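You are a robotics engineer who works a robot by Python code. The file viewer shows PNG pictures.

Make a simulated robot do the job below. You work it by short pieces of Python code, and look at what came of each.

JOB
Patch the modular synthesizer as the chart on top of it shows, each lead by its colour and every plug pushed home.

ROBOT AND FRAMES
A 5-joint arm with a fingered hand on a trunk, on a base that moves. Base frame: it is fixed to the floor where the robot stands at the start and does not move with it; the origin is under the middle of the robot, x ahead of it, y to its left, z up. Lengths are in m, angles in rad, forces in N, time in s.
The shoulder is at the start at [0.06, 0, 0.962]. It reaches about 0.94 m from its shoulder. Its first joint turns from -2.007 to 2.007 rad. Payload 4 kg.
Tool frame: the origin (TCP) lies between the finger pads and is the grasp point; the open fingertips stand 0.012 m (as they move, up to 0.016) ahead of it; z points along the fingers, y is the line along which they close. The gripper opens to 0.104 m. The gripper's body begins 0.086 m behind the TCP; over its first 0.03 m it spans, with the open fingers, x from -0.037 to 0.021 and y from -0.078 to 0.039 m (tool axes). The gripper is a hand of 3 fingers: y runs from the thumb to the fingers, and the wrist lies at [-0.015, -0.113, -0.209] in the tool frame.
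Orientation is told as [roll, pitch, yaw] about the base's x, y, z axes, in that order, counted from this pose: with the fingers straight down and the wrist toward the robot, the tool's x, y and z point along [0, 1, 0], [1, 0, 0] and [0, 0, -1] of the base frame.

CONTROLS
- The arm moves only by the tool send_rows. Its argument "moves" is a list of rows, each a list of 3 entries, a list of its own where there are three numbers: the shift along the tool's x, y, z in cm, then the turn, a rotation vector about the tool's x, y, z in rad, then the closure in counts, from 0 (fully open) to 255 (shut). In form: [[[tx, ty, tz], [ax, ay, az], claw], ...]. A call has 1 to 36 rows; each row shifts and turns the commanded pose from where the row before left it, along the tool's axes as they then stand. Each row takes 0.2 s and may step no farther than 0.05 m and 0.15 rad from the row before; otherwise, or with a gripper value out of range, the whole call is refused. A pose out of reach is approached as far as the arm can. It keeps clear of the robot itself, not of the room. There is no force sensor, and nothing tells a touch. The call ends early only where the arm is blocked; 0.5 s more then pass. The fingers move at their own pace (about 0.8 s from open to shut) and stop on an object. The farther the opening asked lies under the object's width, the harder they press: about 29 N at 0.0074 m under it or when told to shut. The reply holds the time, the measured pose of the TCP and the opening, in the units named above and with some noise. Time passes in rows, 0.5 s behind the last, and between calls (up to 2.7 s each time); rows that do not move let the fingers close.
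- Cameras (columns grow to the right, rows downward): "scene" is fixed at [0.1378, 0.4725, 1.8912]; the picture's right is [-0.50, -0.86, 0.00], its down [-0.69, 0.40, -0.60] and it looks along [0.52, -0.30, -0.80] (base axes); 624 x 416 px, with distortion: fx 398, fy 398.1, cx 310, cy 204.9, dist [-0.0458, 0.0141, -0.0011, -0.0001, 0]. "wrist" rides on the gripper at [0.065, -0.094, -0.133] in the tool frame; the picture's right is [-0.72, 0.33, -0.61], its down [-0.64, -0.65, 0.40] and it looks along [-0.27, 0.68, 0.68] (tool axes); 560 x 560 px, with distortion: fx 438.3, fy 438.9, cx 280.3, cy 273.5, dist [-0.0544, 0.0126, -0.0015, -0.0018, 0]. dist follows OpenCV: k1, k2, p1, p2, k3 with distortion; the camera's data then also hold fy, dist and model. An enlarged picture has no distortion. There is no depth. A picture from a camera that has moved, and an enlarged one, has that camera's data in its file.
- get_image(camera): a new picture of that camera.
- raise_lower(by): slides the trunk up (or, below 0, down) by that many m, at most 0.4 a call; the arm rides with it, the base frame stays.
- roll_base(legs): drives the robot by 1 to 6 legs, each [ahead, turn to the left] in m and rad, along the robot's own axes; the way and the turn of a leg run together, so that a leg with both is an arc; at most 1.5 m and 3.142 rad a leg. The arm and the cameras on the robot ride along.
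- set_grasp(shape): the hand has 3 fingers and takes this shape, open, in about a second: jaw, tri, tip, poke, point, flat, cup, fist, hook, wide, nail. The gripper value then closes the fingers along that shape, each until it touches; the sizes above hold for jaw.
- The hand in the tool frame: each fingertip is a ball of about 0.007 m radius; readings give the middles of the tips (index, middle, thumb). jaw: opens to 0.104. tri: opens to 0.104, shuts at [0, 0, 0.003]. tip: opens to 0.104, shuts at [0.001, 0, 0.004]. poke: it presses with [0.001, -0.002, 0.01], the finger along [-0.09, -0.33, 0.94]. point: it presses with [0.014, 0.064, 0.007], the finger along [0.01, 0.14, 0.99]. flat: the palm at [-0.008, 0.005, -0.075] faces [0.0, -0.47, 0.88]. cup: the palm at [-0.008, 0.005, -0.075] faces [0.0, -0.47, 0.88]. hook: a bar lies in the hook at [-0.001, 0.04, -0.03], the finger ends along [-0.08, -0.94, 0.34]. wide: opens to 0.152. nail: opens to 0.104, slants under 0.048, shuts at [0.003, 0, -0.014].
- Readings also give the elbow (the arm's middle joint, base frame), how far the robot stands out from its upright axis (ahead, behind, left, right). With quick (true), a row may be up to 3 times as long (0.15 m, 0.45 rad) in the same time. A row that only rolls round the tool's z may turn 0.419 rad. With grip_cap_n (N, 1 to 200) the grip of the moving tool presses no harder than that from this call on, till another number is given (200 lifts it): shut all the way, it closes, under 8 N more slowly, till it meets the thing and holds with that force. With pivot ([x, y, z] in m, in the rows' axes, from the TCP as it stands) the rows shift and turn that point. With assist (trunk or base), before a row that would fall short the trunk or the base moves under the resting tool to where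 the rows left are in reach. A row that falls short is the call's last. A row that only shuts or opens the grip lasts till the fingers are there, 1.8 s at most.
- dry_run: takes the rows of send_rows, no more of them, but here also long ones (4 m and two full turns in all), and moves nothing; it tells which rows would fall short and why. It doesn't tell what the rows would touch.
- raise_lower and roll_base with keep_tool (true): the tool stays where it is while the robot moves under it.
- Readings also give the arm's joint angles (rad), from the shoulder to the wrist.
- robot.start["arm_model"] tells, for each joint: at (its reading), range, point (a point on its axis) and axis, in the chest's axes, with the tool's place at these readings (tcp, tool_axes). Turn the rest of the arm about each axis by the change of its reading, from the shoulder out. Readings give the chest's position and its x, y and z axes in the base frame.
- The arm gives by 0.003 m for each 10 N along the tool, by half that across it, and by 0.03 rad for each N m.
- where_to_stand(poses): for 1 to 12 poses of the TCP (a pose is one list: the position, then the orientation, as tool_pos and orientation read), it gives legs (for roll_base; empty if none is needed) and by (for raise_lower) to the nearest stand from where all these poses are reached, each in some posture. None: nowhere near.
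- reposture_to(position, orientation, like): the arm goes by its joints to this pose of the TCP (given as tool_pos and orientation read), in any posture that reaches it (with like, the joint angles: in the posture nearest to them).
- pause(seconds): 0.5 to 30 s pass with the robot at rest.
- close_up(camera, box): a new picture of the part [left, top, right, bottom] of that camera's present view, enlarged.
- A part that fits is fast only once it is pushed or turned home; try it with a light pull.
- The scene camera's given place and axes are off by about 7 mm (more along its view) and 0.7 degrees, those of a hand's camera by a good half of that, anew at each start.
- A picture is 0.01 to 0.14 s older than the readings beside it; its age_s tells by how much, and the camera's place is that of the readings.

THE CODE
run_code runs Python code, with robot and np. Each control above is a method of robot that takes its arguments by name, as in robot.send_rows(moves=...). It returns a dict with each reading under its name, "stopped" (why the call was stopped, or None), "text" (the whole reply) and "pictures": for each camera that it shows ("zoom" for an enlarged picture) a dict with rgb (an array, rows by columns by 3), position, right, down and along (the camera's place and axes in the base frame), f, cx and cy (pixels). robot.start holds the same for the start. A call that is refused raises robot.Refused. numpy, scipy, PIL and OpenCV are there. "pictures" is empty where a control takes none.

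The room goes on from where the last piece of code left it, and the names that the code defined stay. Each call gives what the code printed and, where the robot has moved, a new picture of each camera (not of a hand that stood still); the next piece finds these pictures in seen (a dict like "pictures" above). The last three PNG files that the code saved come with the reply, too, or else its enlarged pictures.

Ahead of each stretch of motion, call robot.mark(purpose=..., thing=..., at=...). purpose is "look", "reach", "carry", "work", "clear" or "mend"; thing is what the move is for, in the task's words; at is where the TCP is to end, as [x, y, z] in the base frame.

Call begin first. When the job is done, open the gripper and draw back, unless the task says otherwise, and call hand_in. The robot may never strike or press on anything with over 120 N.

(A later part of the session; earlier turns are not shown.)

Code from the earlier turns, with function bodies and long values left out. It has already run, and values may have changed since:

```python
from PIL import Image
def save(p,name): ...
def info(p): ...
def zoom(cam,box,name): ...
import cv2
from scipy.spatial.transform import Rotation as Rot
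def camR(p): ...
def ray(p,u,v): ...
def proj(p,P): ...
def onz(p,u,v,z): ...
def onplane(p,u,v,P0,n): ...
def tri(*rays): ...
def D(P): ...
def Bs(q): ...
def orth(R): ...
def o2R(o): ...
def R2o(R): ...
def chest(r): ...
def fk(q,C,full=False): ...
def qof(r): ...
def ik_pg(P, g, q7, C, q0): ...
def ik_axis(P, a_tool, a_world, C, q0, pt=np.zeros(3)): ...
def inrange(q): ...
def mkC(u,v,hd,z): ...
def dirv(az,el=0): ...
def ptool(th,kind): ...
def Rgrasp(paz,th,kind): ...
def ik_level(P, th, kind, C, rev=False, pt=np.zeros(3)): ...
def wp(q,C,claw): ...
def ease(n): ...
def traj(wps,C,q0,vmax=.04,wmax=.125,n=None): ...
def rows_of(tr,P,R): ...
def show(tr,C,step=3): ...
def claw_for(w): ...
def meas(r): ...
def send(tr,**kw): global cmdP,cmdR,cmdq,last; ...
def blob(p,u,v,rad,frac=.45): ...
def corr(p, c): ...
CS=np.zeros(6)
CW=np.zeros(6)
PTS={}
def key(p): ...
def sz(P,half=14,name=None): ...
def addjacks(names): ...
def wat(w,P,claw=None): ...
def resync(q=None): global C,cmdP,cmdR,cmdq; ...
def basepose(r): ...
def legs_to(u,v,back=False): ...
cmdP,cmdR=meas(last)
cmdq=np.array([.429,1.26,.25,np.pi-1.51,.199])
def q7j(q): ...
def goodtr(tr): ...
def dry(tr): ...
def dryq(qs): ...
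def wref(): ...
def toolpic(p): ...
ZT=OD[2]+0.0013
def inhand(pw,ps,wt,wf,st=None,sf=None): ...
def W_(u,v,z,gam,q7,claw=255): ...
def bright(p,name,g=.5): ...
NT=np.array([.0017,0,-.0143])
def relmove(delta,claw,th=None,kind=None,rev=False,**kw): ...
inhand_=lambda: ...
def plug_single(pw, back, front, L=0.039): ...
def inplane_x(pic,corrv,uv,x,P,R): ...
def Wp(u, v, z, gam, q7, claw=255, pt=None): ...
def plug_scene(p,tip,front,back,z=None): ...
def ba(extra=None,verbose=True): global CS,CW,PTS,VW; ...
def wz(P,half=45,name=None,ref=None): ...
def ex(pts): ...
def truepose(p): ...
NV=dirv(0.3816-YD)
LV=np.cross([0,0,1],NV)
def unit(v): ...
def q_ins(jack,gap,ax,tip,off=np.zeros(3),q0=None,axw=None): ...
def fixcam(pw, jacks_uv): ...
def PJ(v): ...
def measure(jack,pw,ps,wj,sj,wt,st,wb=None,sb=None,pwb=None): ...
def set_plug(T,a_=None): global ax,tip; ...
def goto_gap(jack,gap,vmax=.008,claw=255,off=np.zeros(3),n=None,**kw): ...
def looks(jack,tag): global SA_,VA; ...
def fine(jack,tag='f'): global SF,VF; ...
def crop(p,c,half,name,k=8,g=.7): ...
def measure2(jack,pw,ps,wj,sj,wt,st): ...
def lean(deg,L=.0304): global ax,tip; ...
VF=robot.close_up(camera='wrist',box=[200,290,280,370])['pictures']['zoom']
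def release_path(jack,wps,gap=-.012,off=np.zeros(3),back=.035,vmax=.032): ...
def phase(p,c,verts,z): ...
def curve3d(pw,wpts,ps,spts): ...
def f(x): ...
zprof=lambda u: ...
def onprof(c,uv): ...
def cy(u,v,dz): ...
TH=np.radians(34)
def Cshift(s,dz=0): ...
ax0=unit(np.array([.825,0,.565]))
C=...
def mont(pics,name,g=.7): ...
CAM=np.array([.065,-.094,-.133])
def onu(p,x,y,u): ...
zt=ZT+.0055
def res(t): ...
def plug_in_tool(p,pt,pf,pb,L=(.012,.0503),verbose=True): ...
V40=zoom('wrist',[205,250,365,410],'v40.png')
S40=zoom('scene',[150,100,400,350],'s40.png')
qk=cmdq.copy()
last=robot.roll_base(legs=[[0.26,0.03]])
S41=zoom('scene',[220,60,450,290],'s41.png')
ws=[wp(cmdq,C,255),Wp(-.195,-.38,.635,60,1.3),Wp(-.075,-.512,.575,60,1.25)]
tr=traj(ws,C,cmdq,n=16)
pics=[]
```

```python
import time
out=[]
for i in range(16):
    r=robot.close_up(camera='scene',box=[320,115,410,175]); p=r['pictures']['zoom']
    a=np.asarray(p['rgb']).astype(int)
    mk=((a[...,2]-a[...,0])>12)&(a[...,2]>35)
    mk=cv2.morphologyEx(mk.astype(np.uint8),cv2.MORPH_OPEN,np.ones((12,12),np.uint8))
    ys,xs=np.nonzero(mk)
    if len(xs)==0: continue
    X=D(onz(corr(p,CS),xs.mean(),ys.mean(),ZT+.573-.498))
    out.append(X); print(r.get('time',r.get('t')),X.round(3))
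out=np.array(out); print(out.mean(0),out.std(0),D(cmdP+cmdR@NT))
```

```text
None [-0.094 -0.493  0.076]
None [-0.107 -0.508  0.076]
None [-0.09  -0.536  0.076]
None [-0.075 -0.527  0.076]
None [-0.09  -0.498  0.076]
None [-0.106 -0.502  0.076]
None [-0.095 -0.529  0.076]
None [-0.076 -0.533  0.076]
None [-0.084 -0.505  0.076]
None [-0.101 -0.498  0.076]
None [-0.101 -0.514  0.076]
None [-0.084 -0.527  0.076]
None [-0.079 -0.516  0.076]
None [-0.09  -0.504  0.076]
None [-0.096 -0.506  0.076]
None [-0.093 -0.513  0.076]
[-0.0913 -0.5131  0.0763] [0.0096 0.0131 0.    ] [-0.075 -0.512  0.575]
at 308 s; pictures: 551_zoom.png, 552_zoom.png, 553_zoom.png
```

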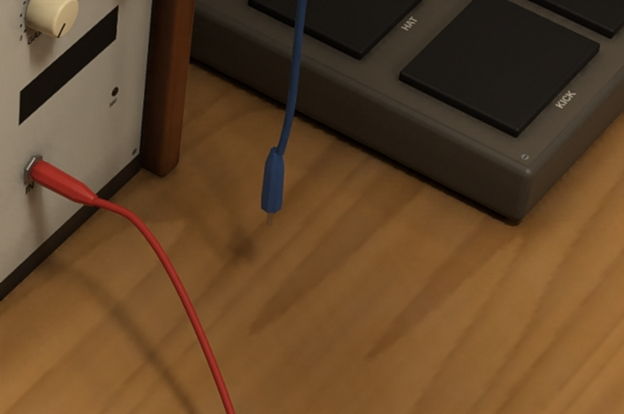

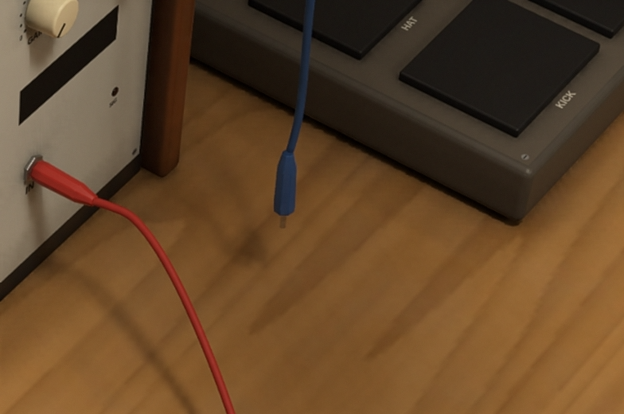

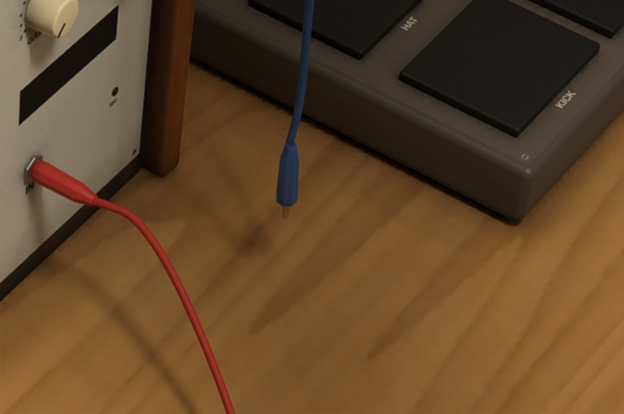

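```python
Y=Bs([-.235,-.47,0]); Y[2]=ZT+.0055
qY,pzY,e=ik_level(Y,TH,'B',C,False,pt=NT); print(qY,np.degrees(pzY))
q6_,_,_=ik_level(Y-dirv(pzY)*.06+np.array([0,0,.048]),TH,'B',C,False,pt=NT)
ws=[wp(cmdq,C,255),Wp(-.072,-.488,.525,62,1.25),Wp(-.14,-.542,.485,67,1.25),Wp(-.255,-.63,.372,70,1.25),Wp(-.335,-.615,.245,66,1.2),Wp(-.34,-.54,.125,54,1.02),wp(q6_,C,255)]
tr=traj(ws,C,cmdq,vmax=.034,wmax=.12)
print(len(tr),goodtr(tr)); show(tr,C,2); dry(tr)
```

```text
[-0.8791  1.3274  1.6617 -0.6952  0.8414] 15.766285927896961
25 True
tcp [-0.0627 -0.5051  0.5591] wrist [-0.2571 -0.4275  0.6735] cam [-0.147  -0.4332  0.695 ] q [-0.97  0.52  1.33  0.24  1.25] 255
tcp [-0.0604 -0.4861  0.5194] wrist [-0.2592 -0.4115  0.628 ] cam [-0.1496 -0.4143  0.6522] q [-1.    0.52  1.46  0.09  1.25] 255
tcp [-0.1031 -0.5194  0.4892] wrist [-0.3019 -0.4272  0.5834] cam [-0.1943 -0.4365  0.614 ] q [-0.93  0.49  1.63 -0.13  1.25] 255
tcp [-0.1491 -0.5597  0.4609] wrist [-0.3421 -0.4492  0.547 ] cam [-0.2365 -0.4666  0.581 ] q [-0.84  0.5   1.74 -0.28  1.25] 255
tcp [-0.1903 -0.5997  0.425 ] wrist [-0.3752 -0.4727  0.5061] cam [-0.272  -0.498   0.5422] q [-0.76  0.55  1.8  -0.41  1.25] 255
tcp [-0.231  -0.6295  0.3804] wrist [-0.4072 -0.4888  0.4583] cam [-0.3063 -0.521   0.4958] q [-0.69  0.62  1.85 -0.55  1.25] 255
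tcp [-0.2706 -0.6297  0.3259] wrist [-0.4399 -0.4819  0.4059] cam [-0.3401 -0.5184  0.4423] q [-0.65  0.69  1.94 -0.7   1.24] 255
tcp [-0.3079 -0.6224  0.2699] wrist [-0.4695 -0.4709  0.3581] cam [-0.3696 -0.5108  0.3902] q [-0.61  0.77  2.01 -0.82  1.22] 255
tcp [-0.3319 -0.6086  0.2088] wrist [-0.4872 -0.4595  0.3115] cam [-0.3853 -0.5     0.3357] q [-0.59  0.87  2.03 -0.88  1.18] 255
tcp [-0.3371 -0.5708  0.1532] wrist [-0.4886 -0.4371  0.28  ] cam [-0.382  -0.471   0.2902] q [-0.62  0.95  2.05 -0.87  1.09] 255
tcp [-0.3269 -0.5307  0.0999] wrist [-0.4759 -0.4171  0.2474] cam [-0.3657 -0.4383  0.2438] q [-0.68  1.04  2.02 -0.84  0.99] 255
tcp [-0.3013 -0.4987  0.0584] wrist [-0.4499 -0.4035  0.2188] cam [-0.3386 -0.4095  0.2047] q [-0.76  1.13  1.94 -0.79  0.89] 255
tcp [-0.2863 -0.4851  0.042 ] wrist [-0.4348 -0.3979  0.207 ] cam [-0.324  -0.3966  0.1886] q [-0.79  1.17  1.89 -0.77  0.84] 255
every row is in reach
at 308 s; pictures: scene, wrist
```

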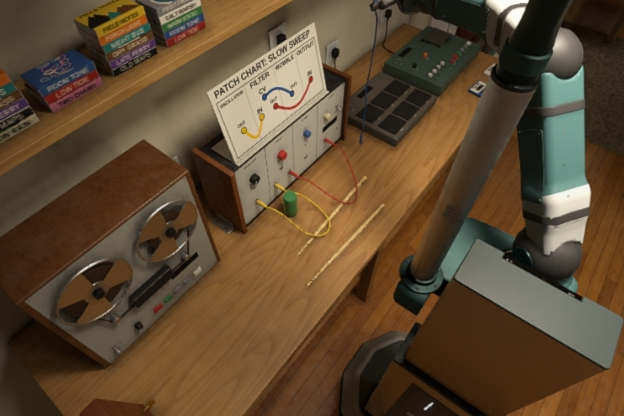

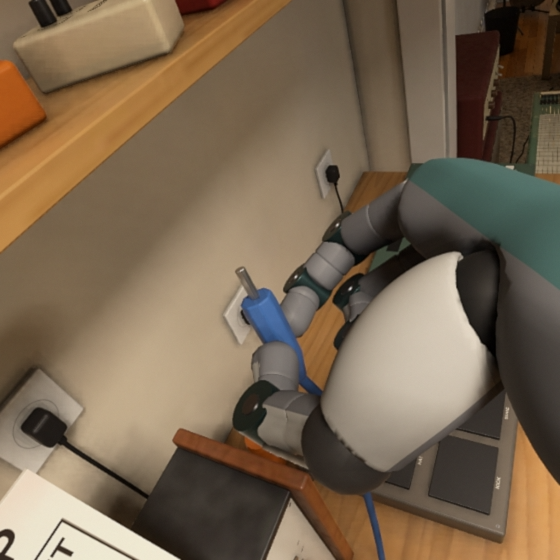

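```python
r=robot.close_up(camera='wrist',box=[205,250,365,410]); V42=r['pictures']['zoom']; bright(V42,'v42.png',.6)
print(r.get('fingertips'),r.get('opening'),last['fingertips'])
```

```text
None None [[0.0047, 0.0087, -0.0132], [-0.0087, -0.0025, -0.0578], [0.0023, -0.0119, -0.0144]]
at 308 s; pictures: v42.png
```

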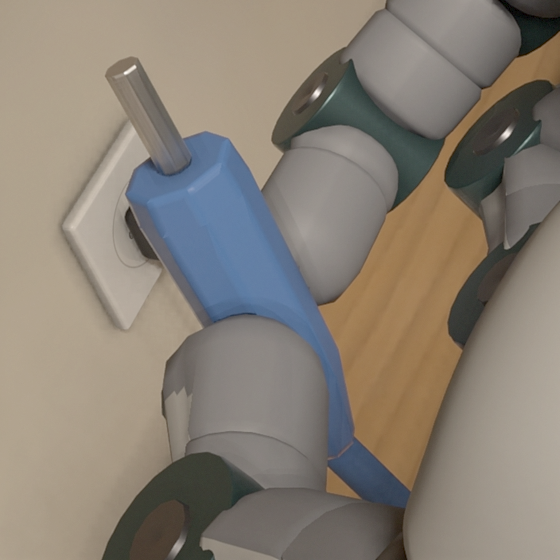

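```python
robot.mark(purpose='carry',thing='blue lead to WOBBLE OUT',at=[float(x) for x in tr[-1][0]])
send(tr)
print(last['fingertips'])
V43=zoom('wrist',[205,250,365,410],'v43.png'); bright(V43,'v43.png',.6)
S43=zoom('scene',[320,110,455,210],'s43.png')
```

```text
stopped None t 313.6 tcp [-0.289  -0.4843  0.0391] err mm [-2.7  0.8 -2.9] rot [-0.004 -0.     0.004] open 0.0054
[[0.0045, 0.009, -0.0143], [-0.0087, -0.0025, -0.0578], [0.0051, -0.0122, -0.0155]]
at 314 s; pictures: scene, wrist, v43.png, s43.png
```

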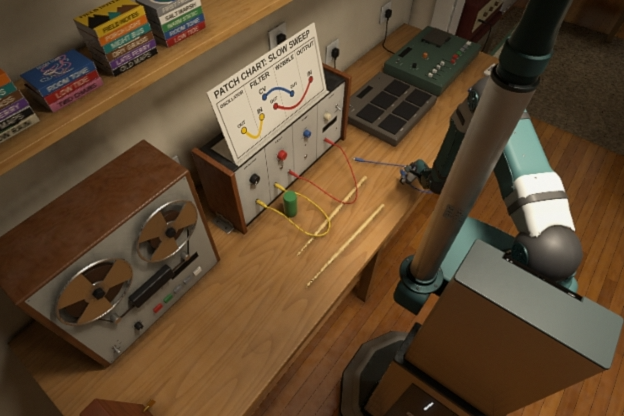

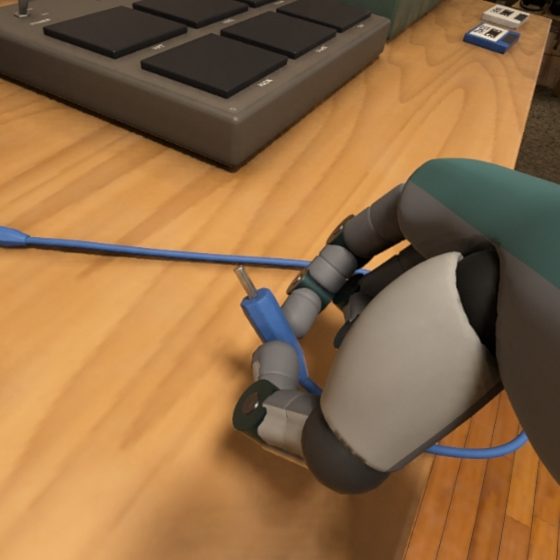

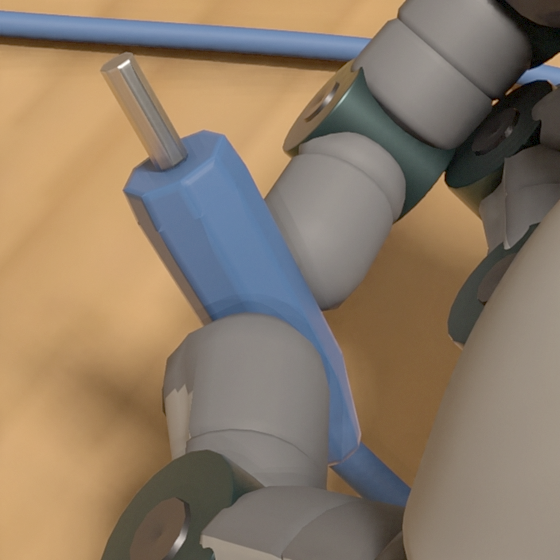

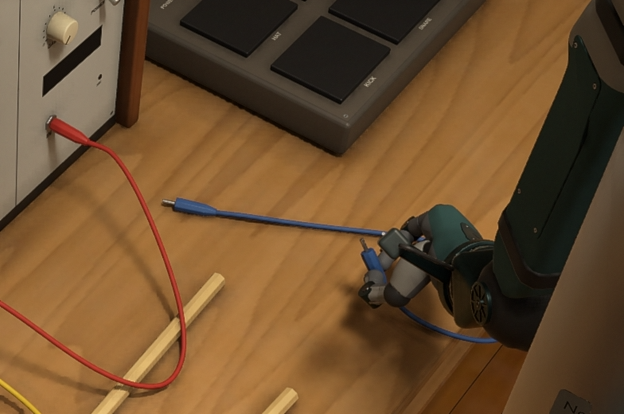

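```python
F5,paz5=plug_scene(S43,(162,202),(176,205),(217,213))
Y2=Y+np.array([0,0,.0015])
qY,pzY,e=ik_level(Y2,TH,'B',C,False,pt=NT)
tr=traj([wp(cmdq,C,255),wp(qY,C,255)],C,cmdq,vmax=.014)
print(len(tr),goodtr(tr))
robot.mark(purpose='work',thing='level the blue plug in the pinch against the desk',at=[float(x) for x in tr[-1][0]])
send(tr,grip_cap_n=5)
print(last['fingertips'])
V44=zoom('wrist',[190,270,350,430],'v44.png'); bright(V44,'v44.png',.6)
S44=sz(Y,18,'s44.png')
```

```text
tip [-0.0822 -0.4732  0.0068] front [-0.0943 -0.4782  0.0068] back [-0.1289 -0.4936  0.0068] az 23.5 len 0.0509
7 True
stopped None t 315.8 tcp [-0.2327 -0.4677 -0.0046] err mm [-4.   0.5 -0.1] rot [-0.002  0.003  0.01 ] open 0.0061
[[0.0024, 0.0095, -0.0137], [-0.0095, -0.0041, -0.0553], [0.0035, -0.0122, -0.0159]]
at 316 s; pictures: scene, wrist, v44.png, s44.png
```

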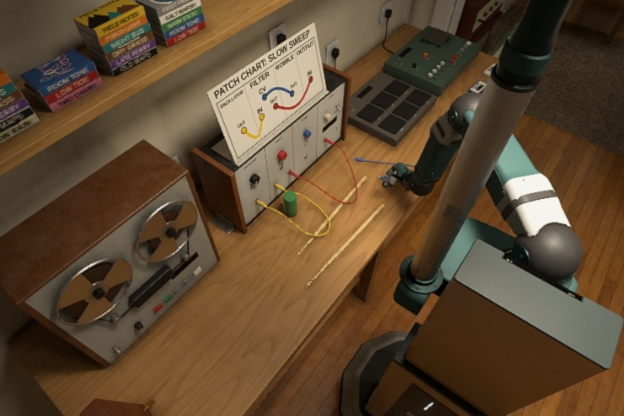

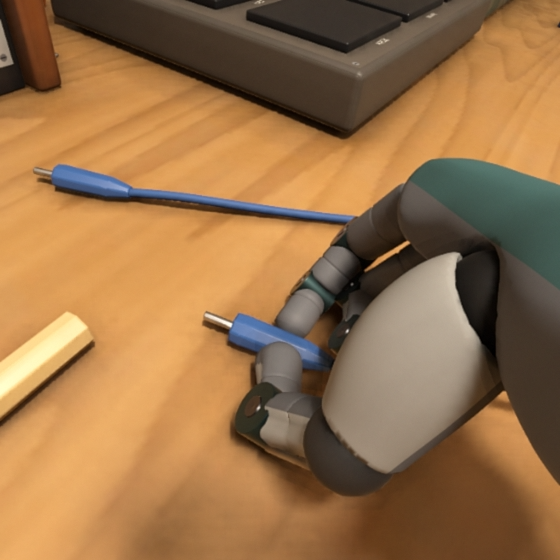

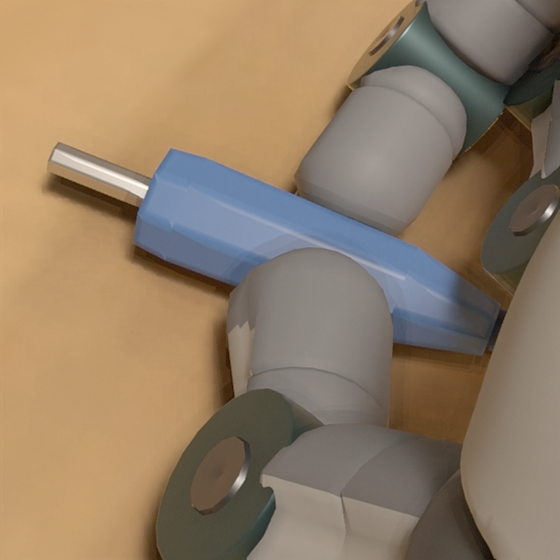

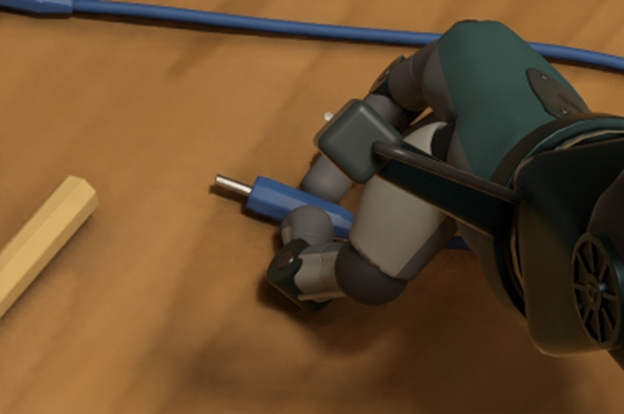

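```python
Tt,at_=plug_in_tool(V44,(53,158),(152,197),(492,330))
ax=ax0.copy(); tip=np.array([.0295,-.0015,.004])
qi=q_ins('wout',0.015,ax,tip,q0=np.array([-1.25,1.25,1.2,.2,1.6]))
w0=wp(cmdq,C,255)
w1=wat(w0,cmdP+np.array([0,0,.035])+dirv(pzY)*.005)
gi=np.degrees(np.pi-qi[1:4].sum()); print(qi,gi)
w2=Wp(-.135,-.385,.125,36,1.25)
tr=traj([w0,w1,w2,wp(qi,C,255)],C,cmdq,vmax=.028,wmax=.11)
print(len(tr),goodtr(tr)); show(tr,C,2); dry(tr)
```

```text
tip [ 0.032  -0.0062 -0.0025] axis [ 0.937 -0.146  0.317] theta 18.7 pinch behind shoulder 0.0198 off [-0.0008 -0.0002  0.0022] cost 5.71
[-1.2361  1.2624  1.2037  0.1805  1.6056] 28.35389660570972
15 True
tcp [-0.2282 -0.4683  0.0017] wrist [-0.3837 -0.3943  0.1667] cam [-0.2735 -0.3834  0.1483] q [-0.88  1.31  1.68 -0.69  0.84] 255
tcp [-0.222  -0.4659  0.0365] wrist [-0.3781 -0.3936  0.2017] cam [-0.2679 -0.3817  0.1833] q [-0.89  1.21  1.74 -0.66  0.84] 255
tcp [-0.1965 -0.4434  0.0757] wrist [-0.3509 -0.3843  0.2475] cam [-0.2407 -0.3724  0.2298] q [-0.94  1.1   1.77 -0.52  0.94] 255
tcp [-0.1632 -0.4109  0.1024] wrist [-0.3125 -0.3691  0.2835] cam [-0.2021 -0.3595  0.2654] q [-1.01  1.03  1.74 -0.33  1.1 ] 255
tcp [-0.1243 -0.3759  0.1131] wrist [-0.2671 -0.3502  0.3024] cam [-0.1568 -0.3443  0.2825] q [-1.09  1.03  1.63 -0.14  1.27] 255
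tcp [-0.0825 -0.3436  0.1038] wrist [-0.2194 -0.3299  0.2985] cam [-0.1094 -0.3286  0.2764] q [-1.16  1.1   1.47  0.01  1.43] 255
tcp [-0.0481 -0.3193  0.0843] wrist [-0.1806 -0.3128  0.2825] cam [-0.071  -0.3159  0.2581] q [-1.22  1.21  1.29  0.13  1.55] 255
tcp [-0.0338 -0.3095  0.0729] wrist [-0.1645 -0.3055  0.2724] cam [-0.0553 -0.3105  0.247 ] q [-1.24  1.26  1.2   0.18  1.61] 255
every row is in reach
at 316 s; pictures: scene, wrist
```

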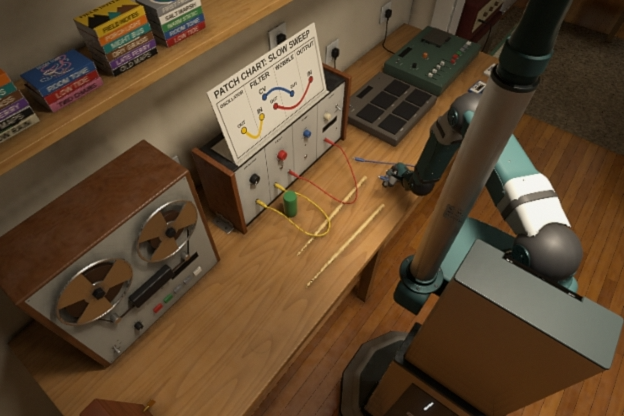

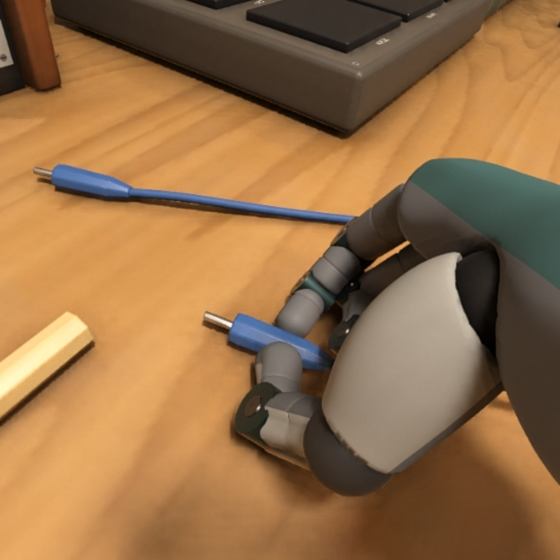

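```python
Pt,Rt=toolpic(V44)
X,ms=tri(ray(corr(V44,CW),53,158),ray(corr(S44,CS),218,181)); X2,ms2=tri(ray(corr(V44,CW),152,197),ray(corr(S44,CS),254,194))
mid=0.5*(np.array(last['fingertips'][0])+np.array(last['fingertips'][2]))
tt=Rt.T@(X-Pt); a=unit(tt-mid)
print(D(X),D(X2),ms,ms2,'tip in tool',tt.round(4),'theta from pinch',np.degrees(np.arctan2(a[2],a[0])),a.round(3))
print(D(Pt+Rt@mid))
```

```text
[-0.2053 -0.462   0.0051] [-0.2172 -0.4645  0.0054] [0.0, 0.0] [0.0001, 0.0001] tip in tool [0.0288 0.0008 0.0072] theta from pinch 40.37119787109823 [0.76  0.063 0.646]
[-0.2384 -0.4689  0.0088]
at 316 s; pictures: none, as the robot has not moved
```

```python
robot.mark(purpose='carry',thing='blue plug to WOBBLE OUT',at=[float(x) for x in tr[-1][0]])
send([(cmdP,cmdR,255,cmdq)]*2+list(tr),grip_cap_n=12)
looks('wout','a')
VB=zoom('wrist',[190,270,350,430],'vb.png'); bright(VB,'vb.png',.7)
```

```text
stopped None t 319.7 tcp [-0.0353 -0.3084  0.0719] err mm [-1.5  1.  -1. ] rot [-0.     0.003 -0.   ] open 0.0054
at 320 s; pictures: scene, wrist, aw.png, as.png, vb.png
```

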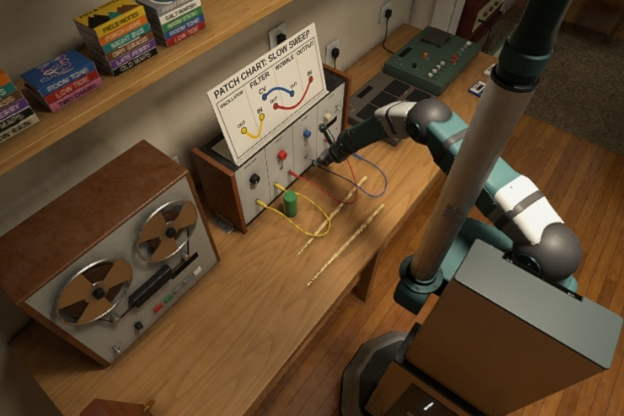

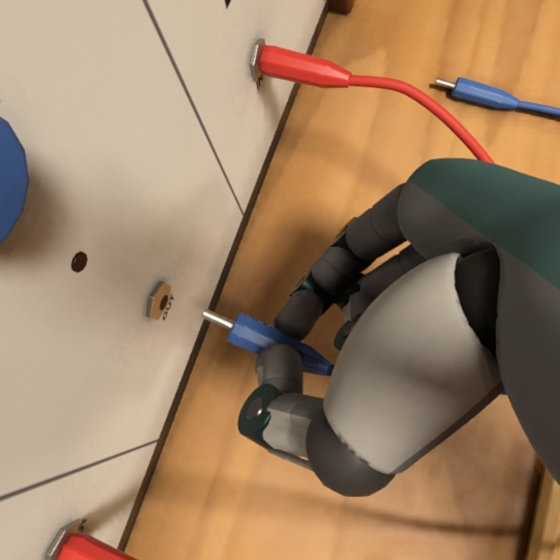

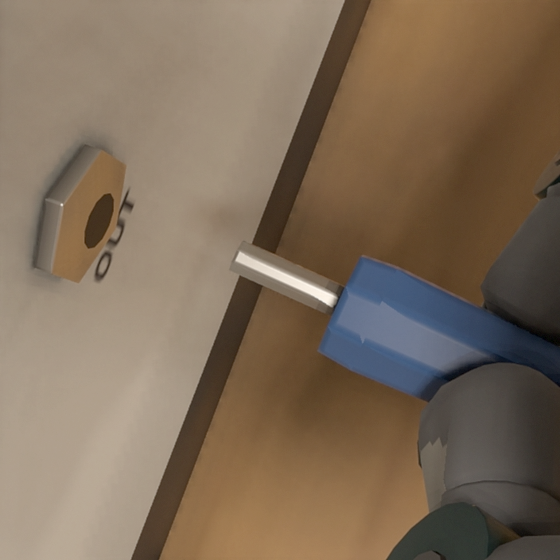

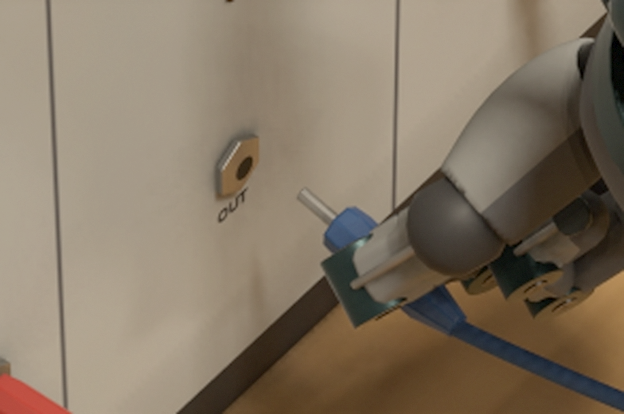

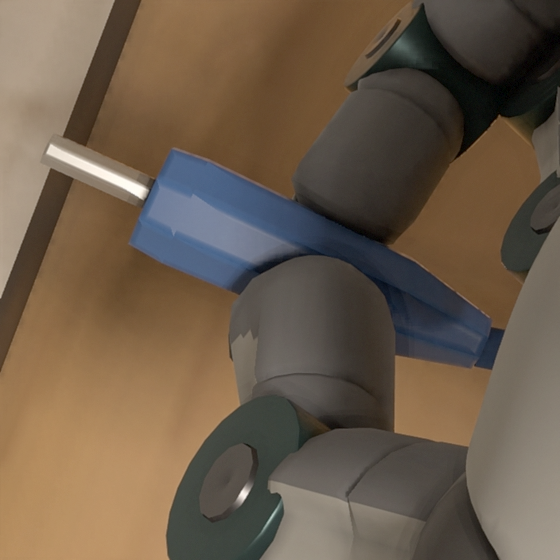

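```python
T,a_=measure('wout',VA,SA_,(99,221),(245,168),(238,256),(303,194),(484,341),(456,323),VB)
```

```text
hole px [ 98.8 220.3] [244.  167.7] shifts mm [-0.8 -1.  -0.4] [ 0. -0.  0.]
tip - hole (in,left,up) mm [-16.29  -1.26   0.79] miss [0.0001, 0.0001]
len 0.0495 [0.0006, 0.0006] axis (in,left,up) [ 0.9847 -0.0831  0.1534] in tool [ 0.9091 -0.0122  0.4165] theta 24.6
tip in tool [ 0.0307 -0.0017  0.0027] pinch along -0.0321 off [ 0.0017 -0.0005 -0.0038]
at 320 s; pictures: none, as the robot has not moved
```

```python
set_plug(T,a_)
for g in (0.0025,-0.006,-0.012):
    q=q_ins('wout',g,ax,tip); o=fk(q,C); P,R=o[0],o[1]
    print(g,np.round(q,2),'cam',PJ(P+R@CAM-PTS['wout']))
robot.mark(purpose='carry',thing='blue plug to WOBBLE OUT',at=[float(x) for x in fk(q_ins('wout',0.0025,ax,tip),C)[0]])
goto_gap('wout',0.0025,vmax=.006)
fine('wout')
m=crop(SF,(302,204),25,'c1.png',k=12)
```

```text
0.0025 [-1.24  1.34  0.94  0.51  1.52] cam [-0.0244  0.0018  0.1665]
-0.006 [-1.24  1.38  0.88  0.55  1.52] cam [-0.0159  0.0015  0.1666]
-0.012 [-1.24  1.4   0.82  0.57  1.52] cam [-0.0099  0.0014  0.1666]
stopped None t 320.8 tcp [-0.0237 -0.3105  0.0762] err mm [-1.6 -0.4 -0.1] rot [-0.002  0.009  0.006] open 0.0054
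[[0.0037, 0.0086, -0.0138], [-0.0092, -0.0025, -0.0582], [0.0029, -0.0122, -0.0151]]
hole pred [194.2366 240.4897] [294.9118 198.0604]
crop origin 277 179 k 12
at 321 s; pictures: scene, wrist, fw.png, fs.png, c1.png
```

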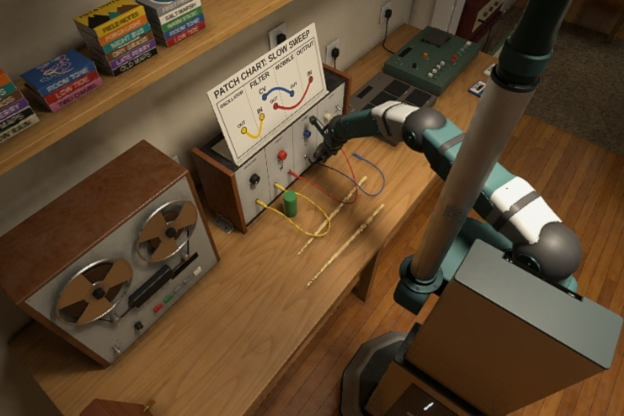

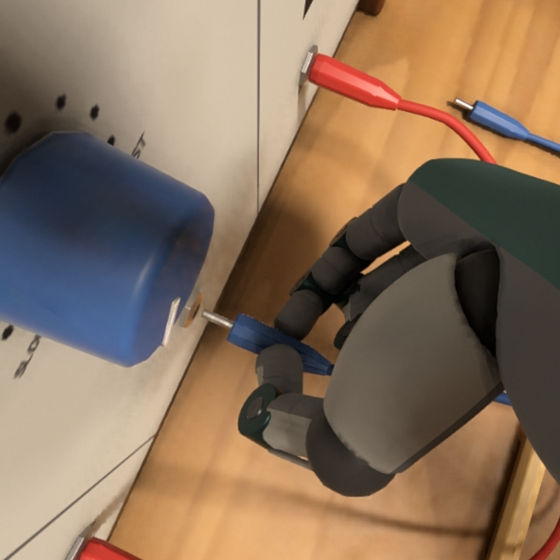

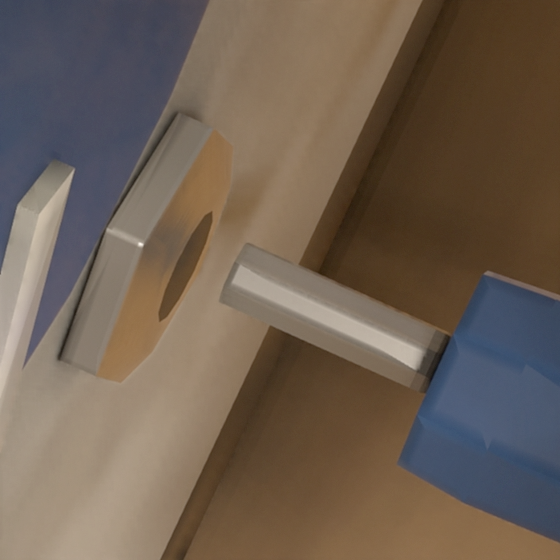

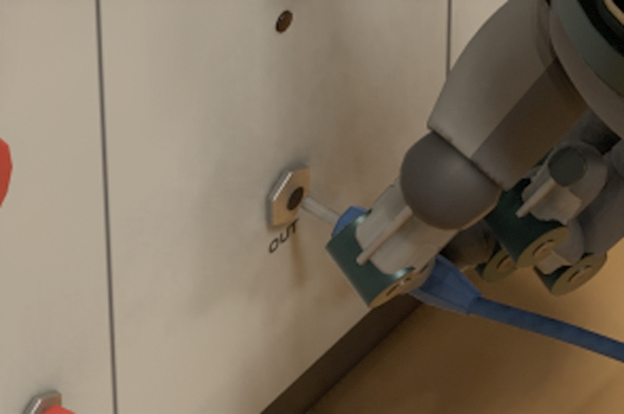

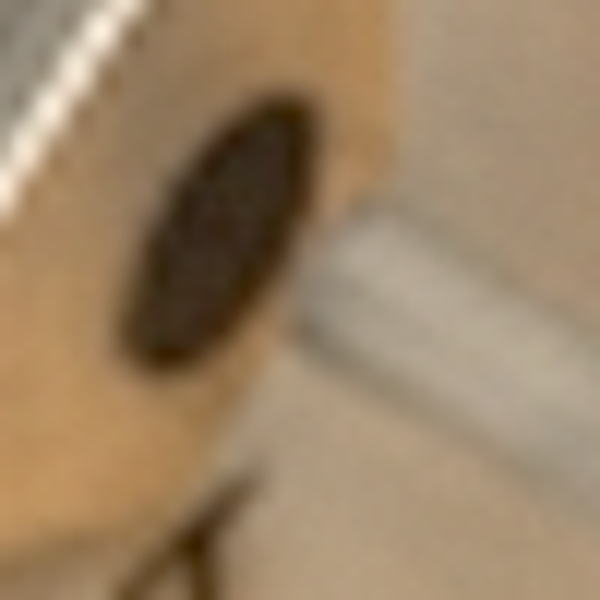

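```python
T=measure2('wout',VF,SF,(187,266),m(219,236),(235,273),m(340,275))
Sc=sz(cmdP+cmdR@CAM,20,'sc.png')
```

```text
tip - hole (in,left,up) mm [-2.44 -0.69 -0.07] miss [0.0, 0.0]
at 321 s; pictures: sc.png
```

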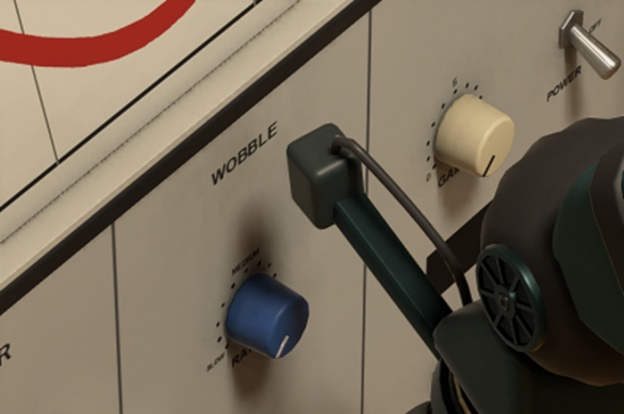

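```python
set_plug(T)
qa=q_ins('wout',0.0008,ax,tip)
tip_k,ax_k=tip.copy(),ax.copy()
# lean the whole hand about the pin's tip for the entry (plug not yet held by the socket)
a1=Rot.from_rotvec(np.array([0,-1.,0])*np.radians(3.2)).apply(ax)
print(np.degrees(np.arctan2(a1[2],a1[0])))
qb=q_ins('wout',-0.006,a1,tip,q0=qa)
o=fk(qb,C); print('cam',PJ(o[0]+o[1]@CAM-PTS['wout']))
qa=q_ins('wout',0.0008,unit(.8*ax+.2*a1),tip)
tra=traj([wp(cmdq,C,255),wp(qa,C,255)],C,cmdq,n=1)
trb=traj([wp(qa,C,255),wp(qb,C,255)],C,qa,n=3)
robot.mark(purpose='work',thing='blue plug into WOBBLE OUT',at=[float(x) for x in fk(q_ins('wout',-0.012,ax,tip),C)[0]])
send(list(tra)+list(trb))
fine('wout')
```

```text
27.584718035176635
cam [-0.0236  0.0032  0.1654]
stopped None t 321.9 tcp [-0.0148 -0.3094  0.0734] err mm [-1.7 -1.  -1.7] rot [-0.002  0.001  0.008] open 0.0054
hole pred [193.5312 243.0485] [294.9118 198.0604]
at 322 s; pictures: scene, wrist, fw.png, fs.png
```

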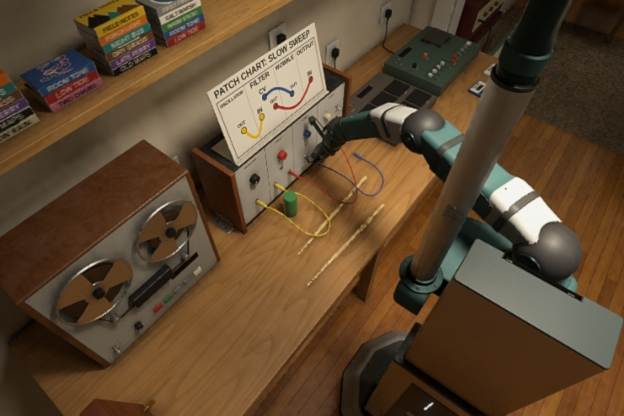

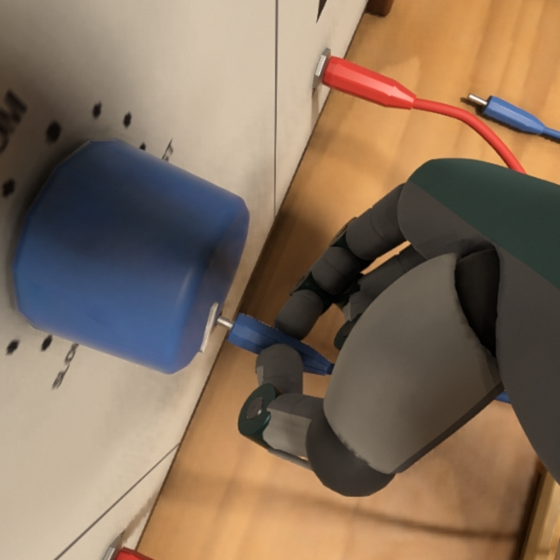

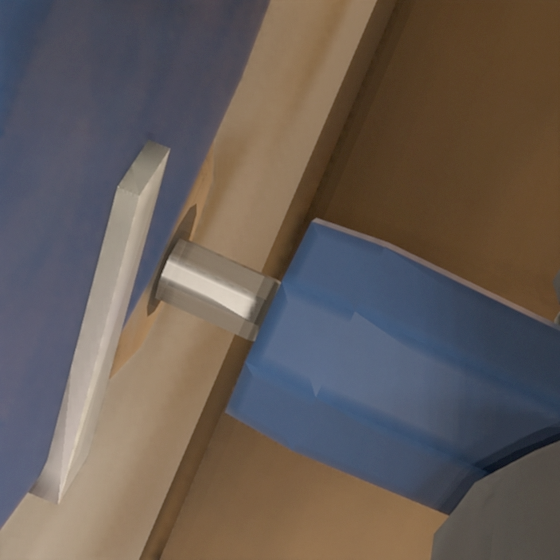

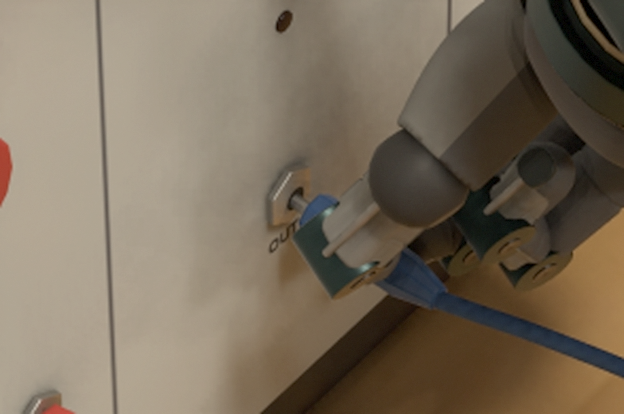

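```python
lean(7.5)
q1_=q_ins('wout',-0.010,ax,tip); q2_=q_ins('wout',-0.017,ax,tip,q0=q1_)
tr=list(traj([wp(cmdq,C,255),wp(q1_,C,255)],C,cmdq,n=3))+list(traj([wp(q1_,C,255),wp(q2_,C,255)],C,q1_,n=2))
for t in tr: print('cam',PJ(t[0]+t[1]@CAM-PTS['wout']))
OFF=np.zeros(3)
send(tr)
VH=zoom('wrist',[195,280,275,360],'vh.png'); bright(VH,'vh.png',.7)
SH=sz(PTS['wout']-NV*.01,14,'sh.png')
```

```text
theta 31.884718035176636
cam [-0.0254  0.003   0.1658]
cam [-0.0282  0.0027  0.1663]
cam [-0.03    0.0024  0.1666]
cam [-0.0265  0.0023  0.1666]
cam [-0.023   0.0022  0.1666]
stopped None t 323.4 tcp [-0.0067 -0.3092  0.0763] err mm [-5.3  0.1 -0.5] rot [-0.002  0.003  0.006] open 0.0065
at 323 s; pictures: scene, wrist, vh.png, sh.png
```

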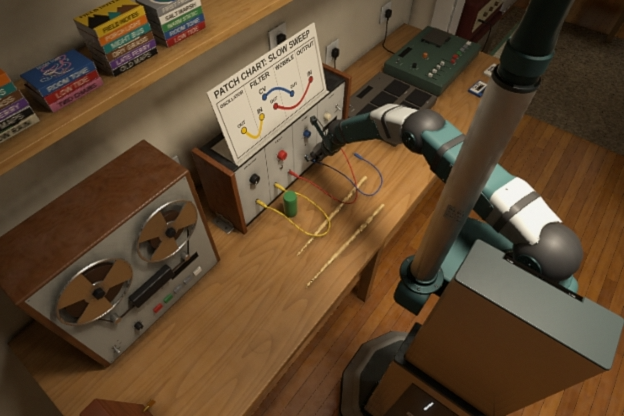

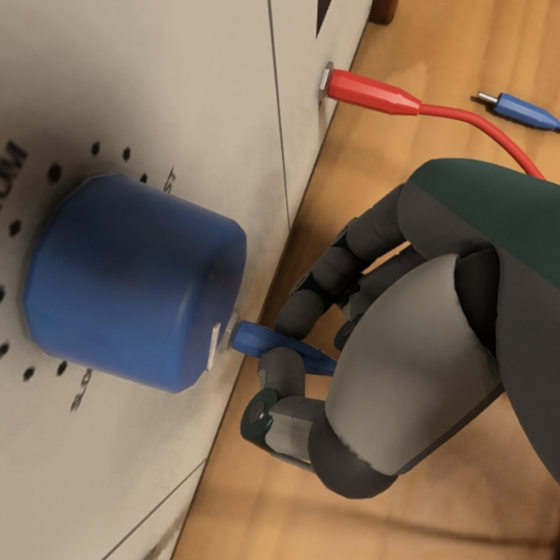

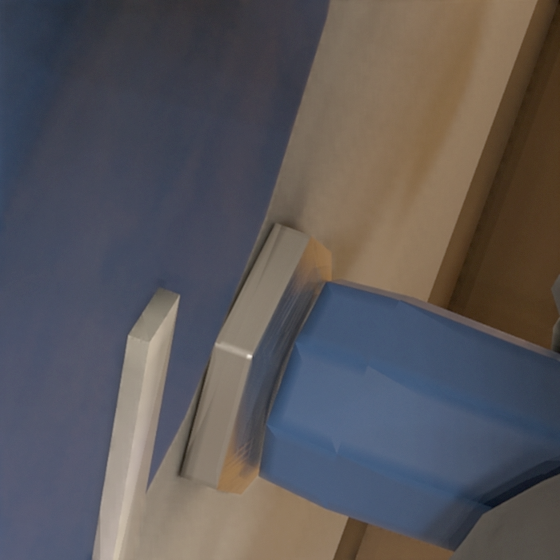

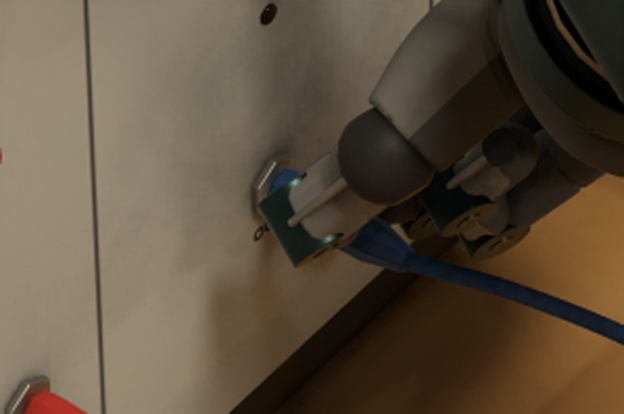

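```python
robot.mark(purpose='work',thing='light pull on blue plug in WOBBLE OUT',at=[float(x) for x in fk(q_ins('wout',-0.0092,ax,tip),C)[0]])
goto_gap('wout',-0.0092,vmax=.004)
VH2=zoom('wrist',[195,290,275,370],'vh.png'); bright(VH2,'vh.png',.7)
V45=zoom('wrist',[460,60,560,160],'v45.png'); bright(V45,'v45.png',.7)
S45=zoom('scene',[310,130,415,210],'s45.png')
```

```text
stopped None t 324.1 tcp [-0.0074 -0.31    0.0755] err mm [ 1.8 -0.5 -1.2] rot [-0.001  0.004  0.001] open 0.005
[[0.0041, 0.0089, -0.0136], [-0.0092, -0.0025, -0.0582], [0.0029, -0.012, -0.0151]]
at 324 s; pictures: scene, wrist, vh.png, v45.png, s45.png
```

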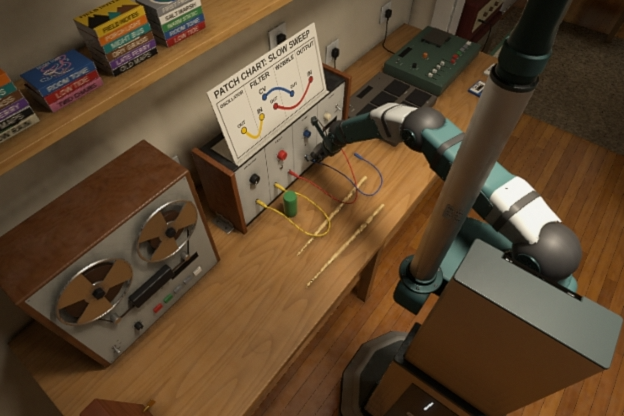

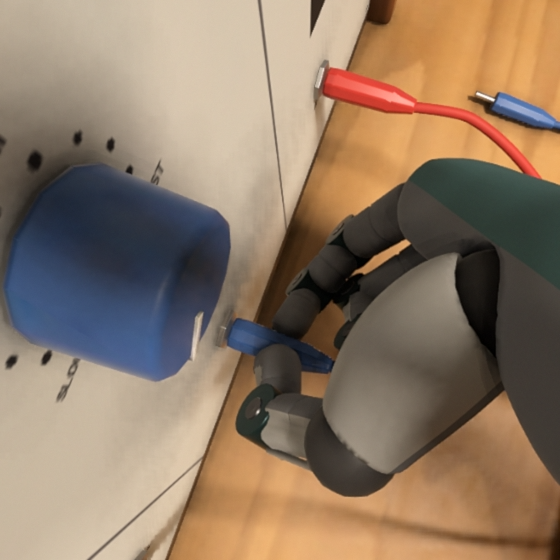

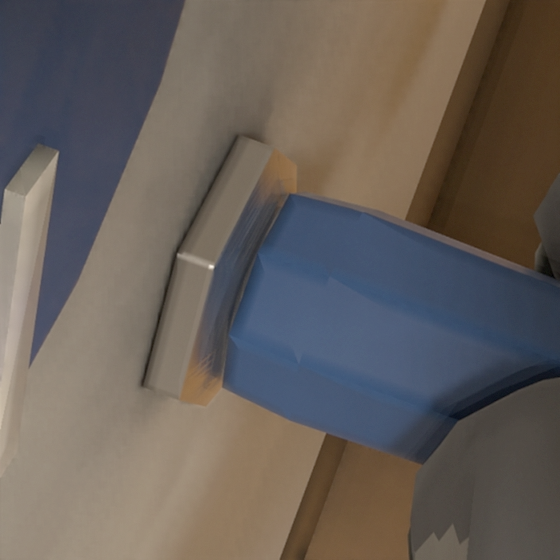

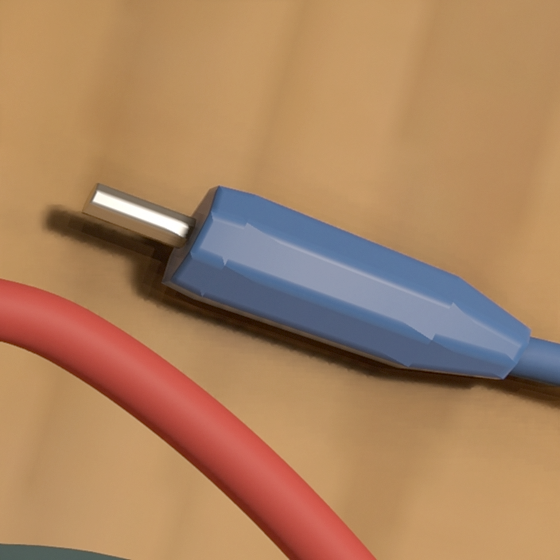

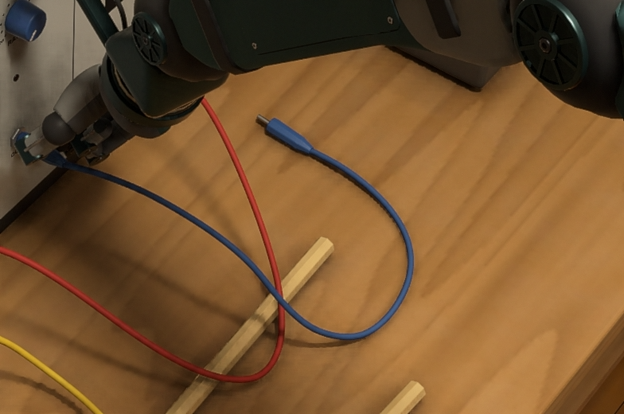

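```python
F6,paz6=plug_scene(S45,(258,118),(271,126),(312,151))
pw=corr(V45,CW); ps=corr(S45,CS)
for a,b in (((90,200),(258,118)),((188,234),(271,126)),((520,354),(312,151))):
    X,ms=tri(ray(pw,*a),ray(ps,*b)); print(D(X),ms)
# red strand
WF=robot.get_image(camera='wrist')['pictures']['wrist']; pwf=corr(WF,CW)
sc_pts=np.array([(203,100),(222,133),(240,172),(258,215),(272,260),(281,305)],float)
tt=np.linspace(0,5,200); cur=np.c_[np.interp(tt,range(6),sc_pts[:,0]),np.interp(tt,range(6),sc_pts[:,1])]
for w_ in ((470,117),(500,137),(520,158),(533,175)):
    best=min((tri(ray(pwf,*w_),ray(ps,*c)) for c in cur),key=lambda t:t[1][0]) 
    ds=[]
    o1,d1=ray(pwf,*w_)
    for c in cur:
        o2,d2=ray(ps,*c); n=np.cross(d1,d2); ds.append(abs((o2-o1)@n)/np.linalg.norm(n))
    i=int(np.argmin(ds)); print(w_,cur[i].round(),D(tri(ray(pwf,*w_),ray(ps,*cur[i]))[0]).round(3),round(ds[i],4))
G6=F6-dirv(paz6)*.020; G6[2]=ZT+.0055
q,pz,e=ik_level(G6,TH,'B',C,False,pt=NT); print(q,np.degrees(pz))
o=fk(q,C); P,R=o[0],o[1]
for nm,p_ in (('thumb knuckle',[0,-.045,-.03]),('thumb mid',[0,-.055,-.065]),('thumb base',[0,-.06,-.1]),('cam',CAM),('index knuckle',[.005,.05,-.045])):
    print(nm,D(P+R@np.array(p_)).round(3))
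```

```text
tip [-0.0663 -0.5     0.0068] front [-0.0785 -0.4993  0.0068] back [-0.1162 -0.4975  0.0068] az -2.9 len 0.0499
[-0.0658 -0.5014  0.006 ] [0.0005, 0.0005]
[-0.0776 -0.5013  0.0053] [0.0005, 0.0005]
[-0.116  -0.4981  0.0063] [0.0001, 0.0001]
(470, 117) [203. 100.] [-0.055 -0.442  0.065] 0.0025
(500, 137) [203. 100.] [-0.066 -0.424  0.084] 0.0009
(520, 158) [208. 109.] [-0.075 -0.417  0.086] 0.0
(533, 175) [215. 122.] [-0.083 -0.415  0.081] 0.0001
[-0.9637  1.513   1.0728 -0.2919  0.8414] 20.613031207888614
thumb knuckle [-0.124 -0.46   0.019]
thumb mid [-0.146 -0.457  0.048]
thumb base [-0.166 -0.46   0.077]
cam [-0.145 -0.415  0.141]
index knuckle [-0.094 -0.55   0.034]
at 324 s; pictures: none, as the robot has not moved
```

```python
OPN4=claw_for(0.025)
F6=Bs([-.078,-.5003,0]); F6[2]=zt
G6=F6-dirv(paz6)*.020; G6[2]=ZT+.0055
qh,pz,e=ik_level(G6+np.array([0,0,.04]),TH,'B',C,False,pt=NT)
w1=Wp(-.068,-.40,.135,34,1.3,OPN4); w2=Wp(-.09,-.478,.118,42,.95,OPN4)
tr=release_path('wout',[w1,w2,wp(qh,C,OPN4)],gap=-.0125)
print(len(tr),goodtr(tr)); dry(tr)
for t in tr:
    P,R=t[0],t[1]
    print('pinch',D(P+R@NT).round(3),'thumbk',D(P+R@np.array([0,-.045,-.03])).round(3),'midk',D(P+R@np.array([-.015,.02,-.028])).round(3),'cam',D(P+R@CAM).round(3),int(t[2]))
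```

```text
14 True
every row is in reach
pinch [-0.012 -0.317  0.088] thumbk [-0.021 -0.286  0.123] midk [-0.033 -0.335  0.079] cam [-0.02  -0.313  0.252] 255
pinch [-0.012 -0.317  0.088] thumbk [-0.021 -0.286  0.123] midk [-0.033 -0.335  0.079] cam [-0.02  -0.313  0.252] 196
pinch [-0.016 -0.319  0.093] thumbk [-0.025 -0.289  0.129] midk [-0.037 -0.338  0.085] cam [-0.023 -0.315  0.257] 196
pinch [-0.024 -0.326  0.106] thumbk [-0.033 -0.296  0.141] midk [-0.046 -0.344  0.097] cam [-0.032 -0.323  0.27 ] 196
pinch [-0.037 -0.343  0.118] thumbk [-0.046 -0.312  0.153] midk [-0.059 -0.361  0.11 ] cam [-0.046 -0.337  0.282] 195
pinch [-0.052 -0.366  0.129] thumbk [-0.063 -0.334  0.161] midk [-0.072 -0.386  0.121] cam [-0.066 -0.351  0.291] 194
pinch [-0.064 -0.391  0.134] thumbk [-0.08  -0.357  0.164] midk [-0.083 -0.413  0.128] cam [-0.086 -0.362  0.295] 193
pinch [-0.075 -0.42   0.134] thumbk [-0.093 -0.384  0.16 ] midk [-0.092 -0.443  0.129] cam [-0.101 -0.378  0.291] 193
pinch [-0.082 -0.449  0.129] thumbk [-0.103 -0.412  0.152] midk [-0.098 -0.474  0.126] cam [-0.112 -0.395  0.281] 193
pinch [-0.09  -0.477  0.119] thumbk [-0.112 -0.439  0.137] midk [-0.104 -0.502  0.118] cam [-0.124 -0.41   0.265] 193
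pinch [-0.095 -0.491  0.095] thumbk [-0.119 -0.453  0.11 ] midk [-0.108 -0.517  0.095] cam [-0.134 -0.415  0.235] 193
pinch [-0.097 -0.497  0.071] thumbk [-0.122 -0.458  0.084] midk [-0.11  -0.523  0.072] cam [-0.14  -0.417  0.208] 193
pinch [-0.098 -0.499  0.054] thumbk [-0.123 -0.46   0.067] midk [-0.111 -0.525  0.056] cam [-0.143 -0.417  0.189] 193
pinch [-0.098 -0.499  0.047] thumbk [-0.123 -0.461  0.059] midk [-0.111 -0.526  0.049] cam [-0.144 -0.416  0.181] 193
at 324 s; pictures: scene, wrist
```

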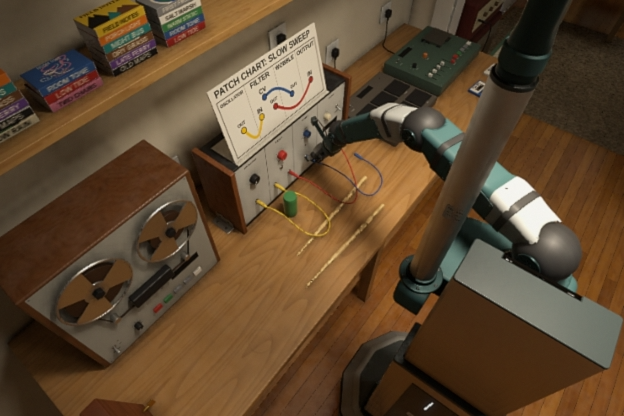

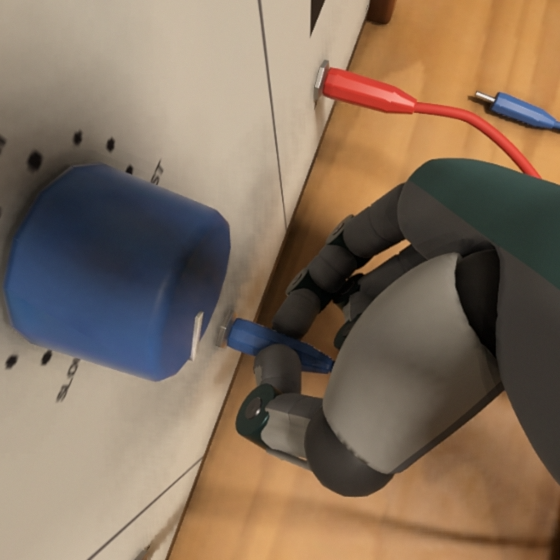

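```python
robot.mark(purpose='clear',thing='blue plug in WOBBLE OUT',at=[float(x) for x in tr[3][0]])
send(tr[:2])
robot.mark(purpose='reach',thing='blue plug for FILTER CV',at=[float(x) for x in tr[-1][0]-np.array([0,0,.04])])
send(tr[2:])
V46=wz(F6,60,'v46.png'); bright(V46,'v46.png',.7)
S46=sz(F6,16,'s46.png')
```

```text
stopped None t 325.4 tcp [-0.0085 -0.3108  0.0741] err mm [-2.6 -1.3 -2.7] rot [-0.004  0.004  0.004] open 0.0238
stopped None t 328.3 tcp [-0.0932 -0.4953  0.0317] err mm [-1.4  1.7 -2.3] rot [0.001 0.001 0.008] open 0.0238
at 328 s; pictures: scene, wrist, v46.png, s46.png
```

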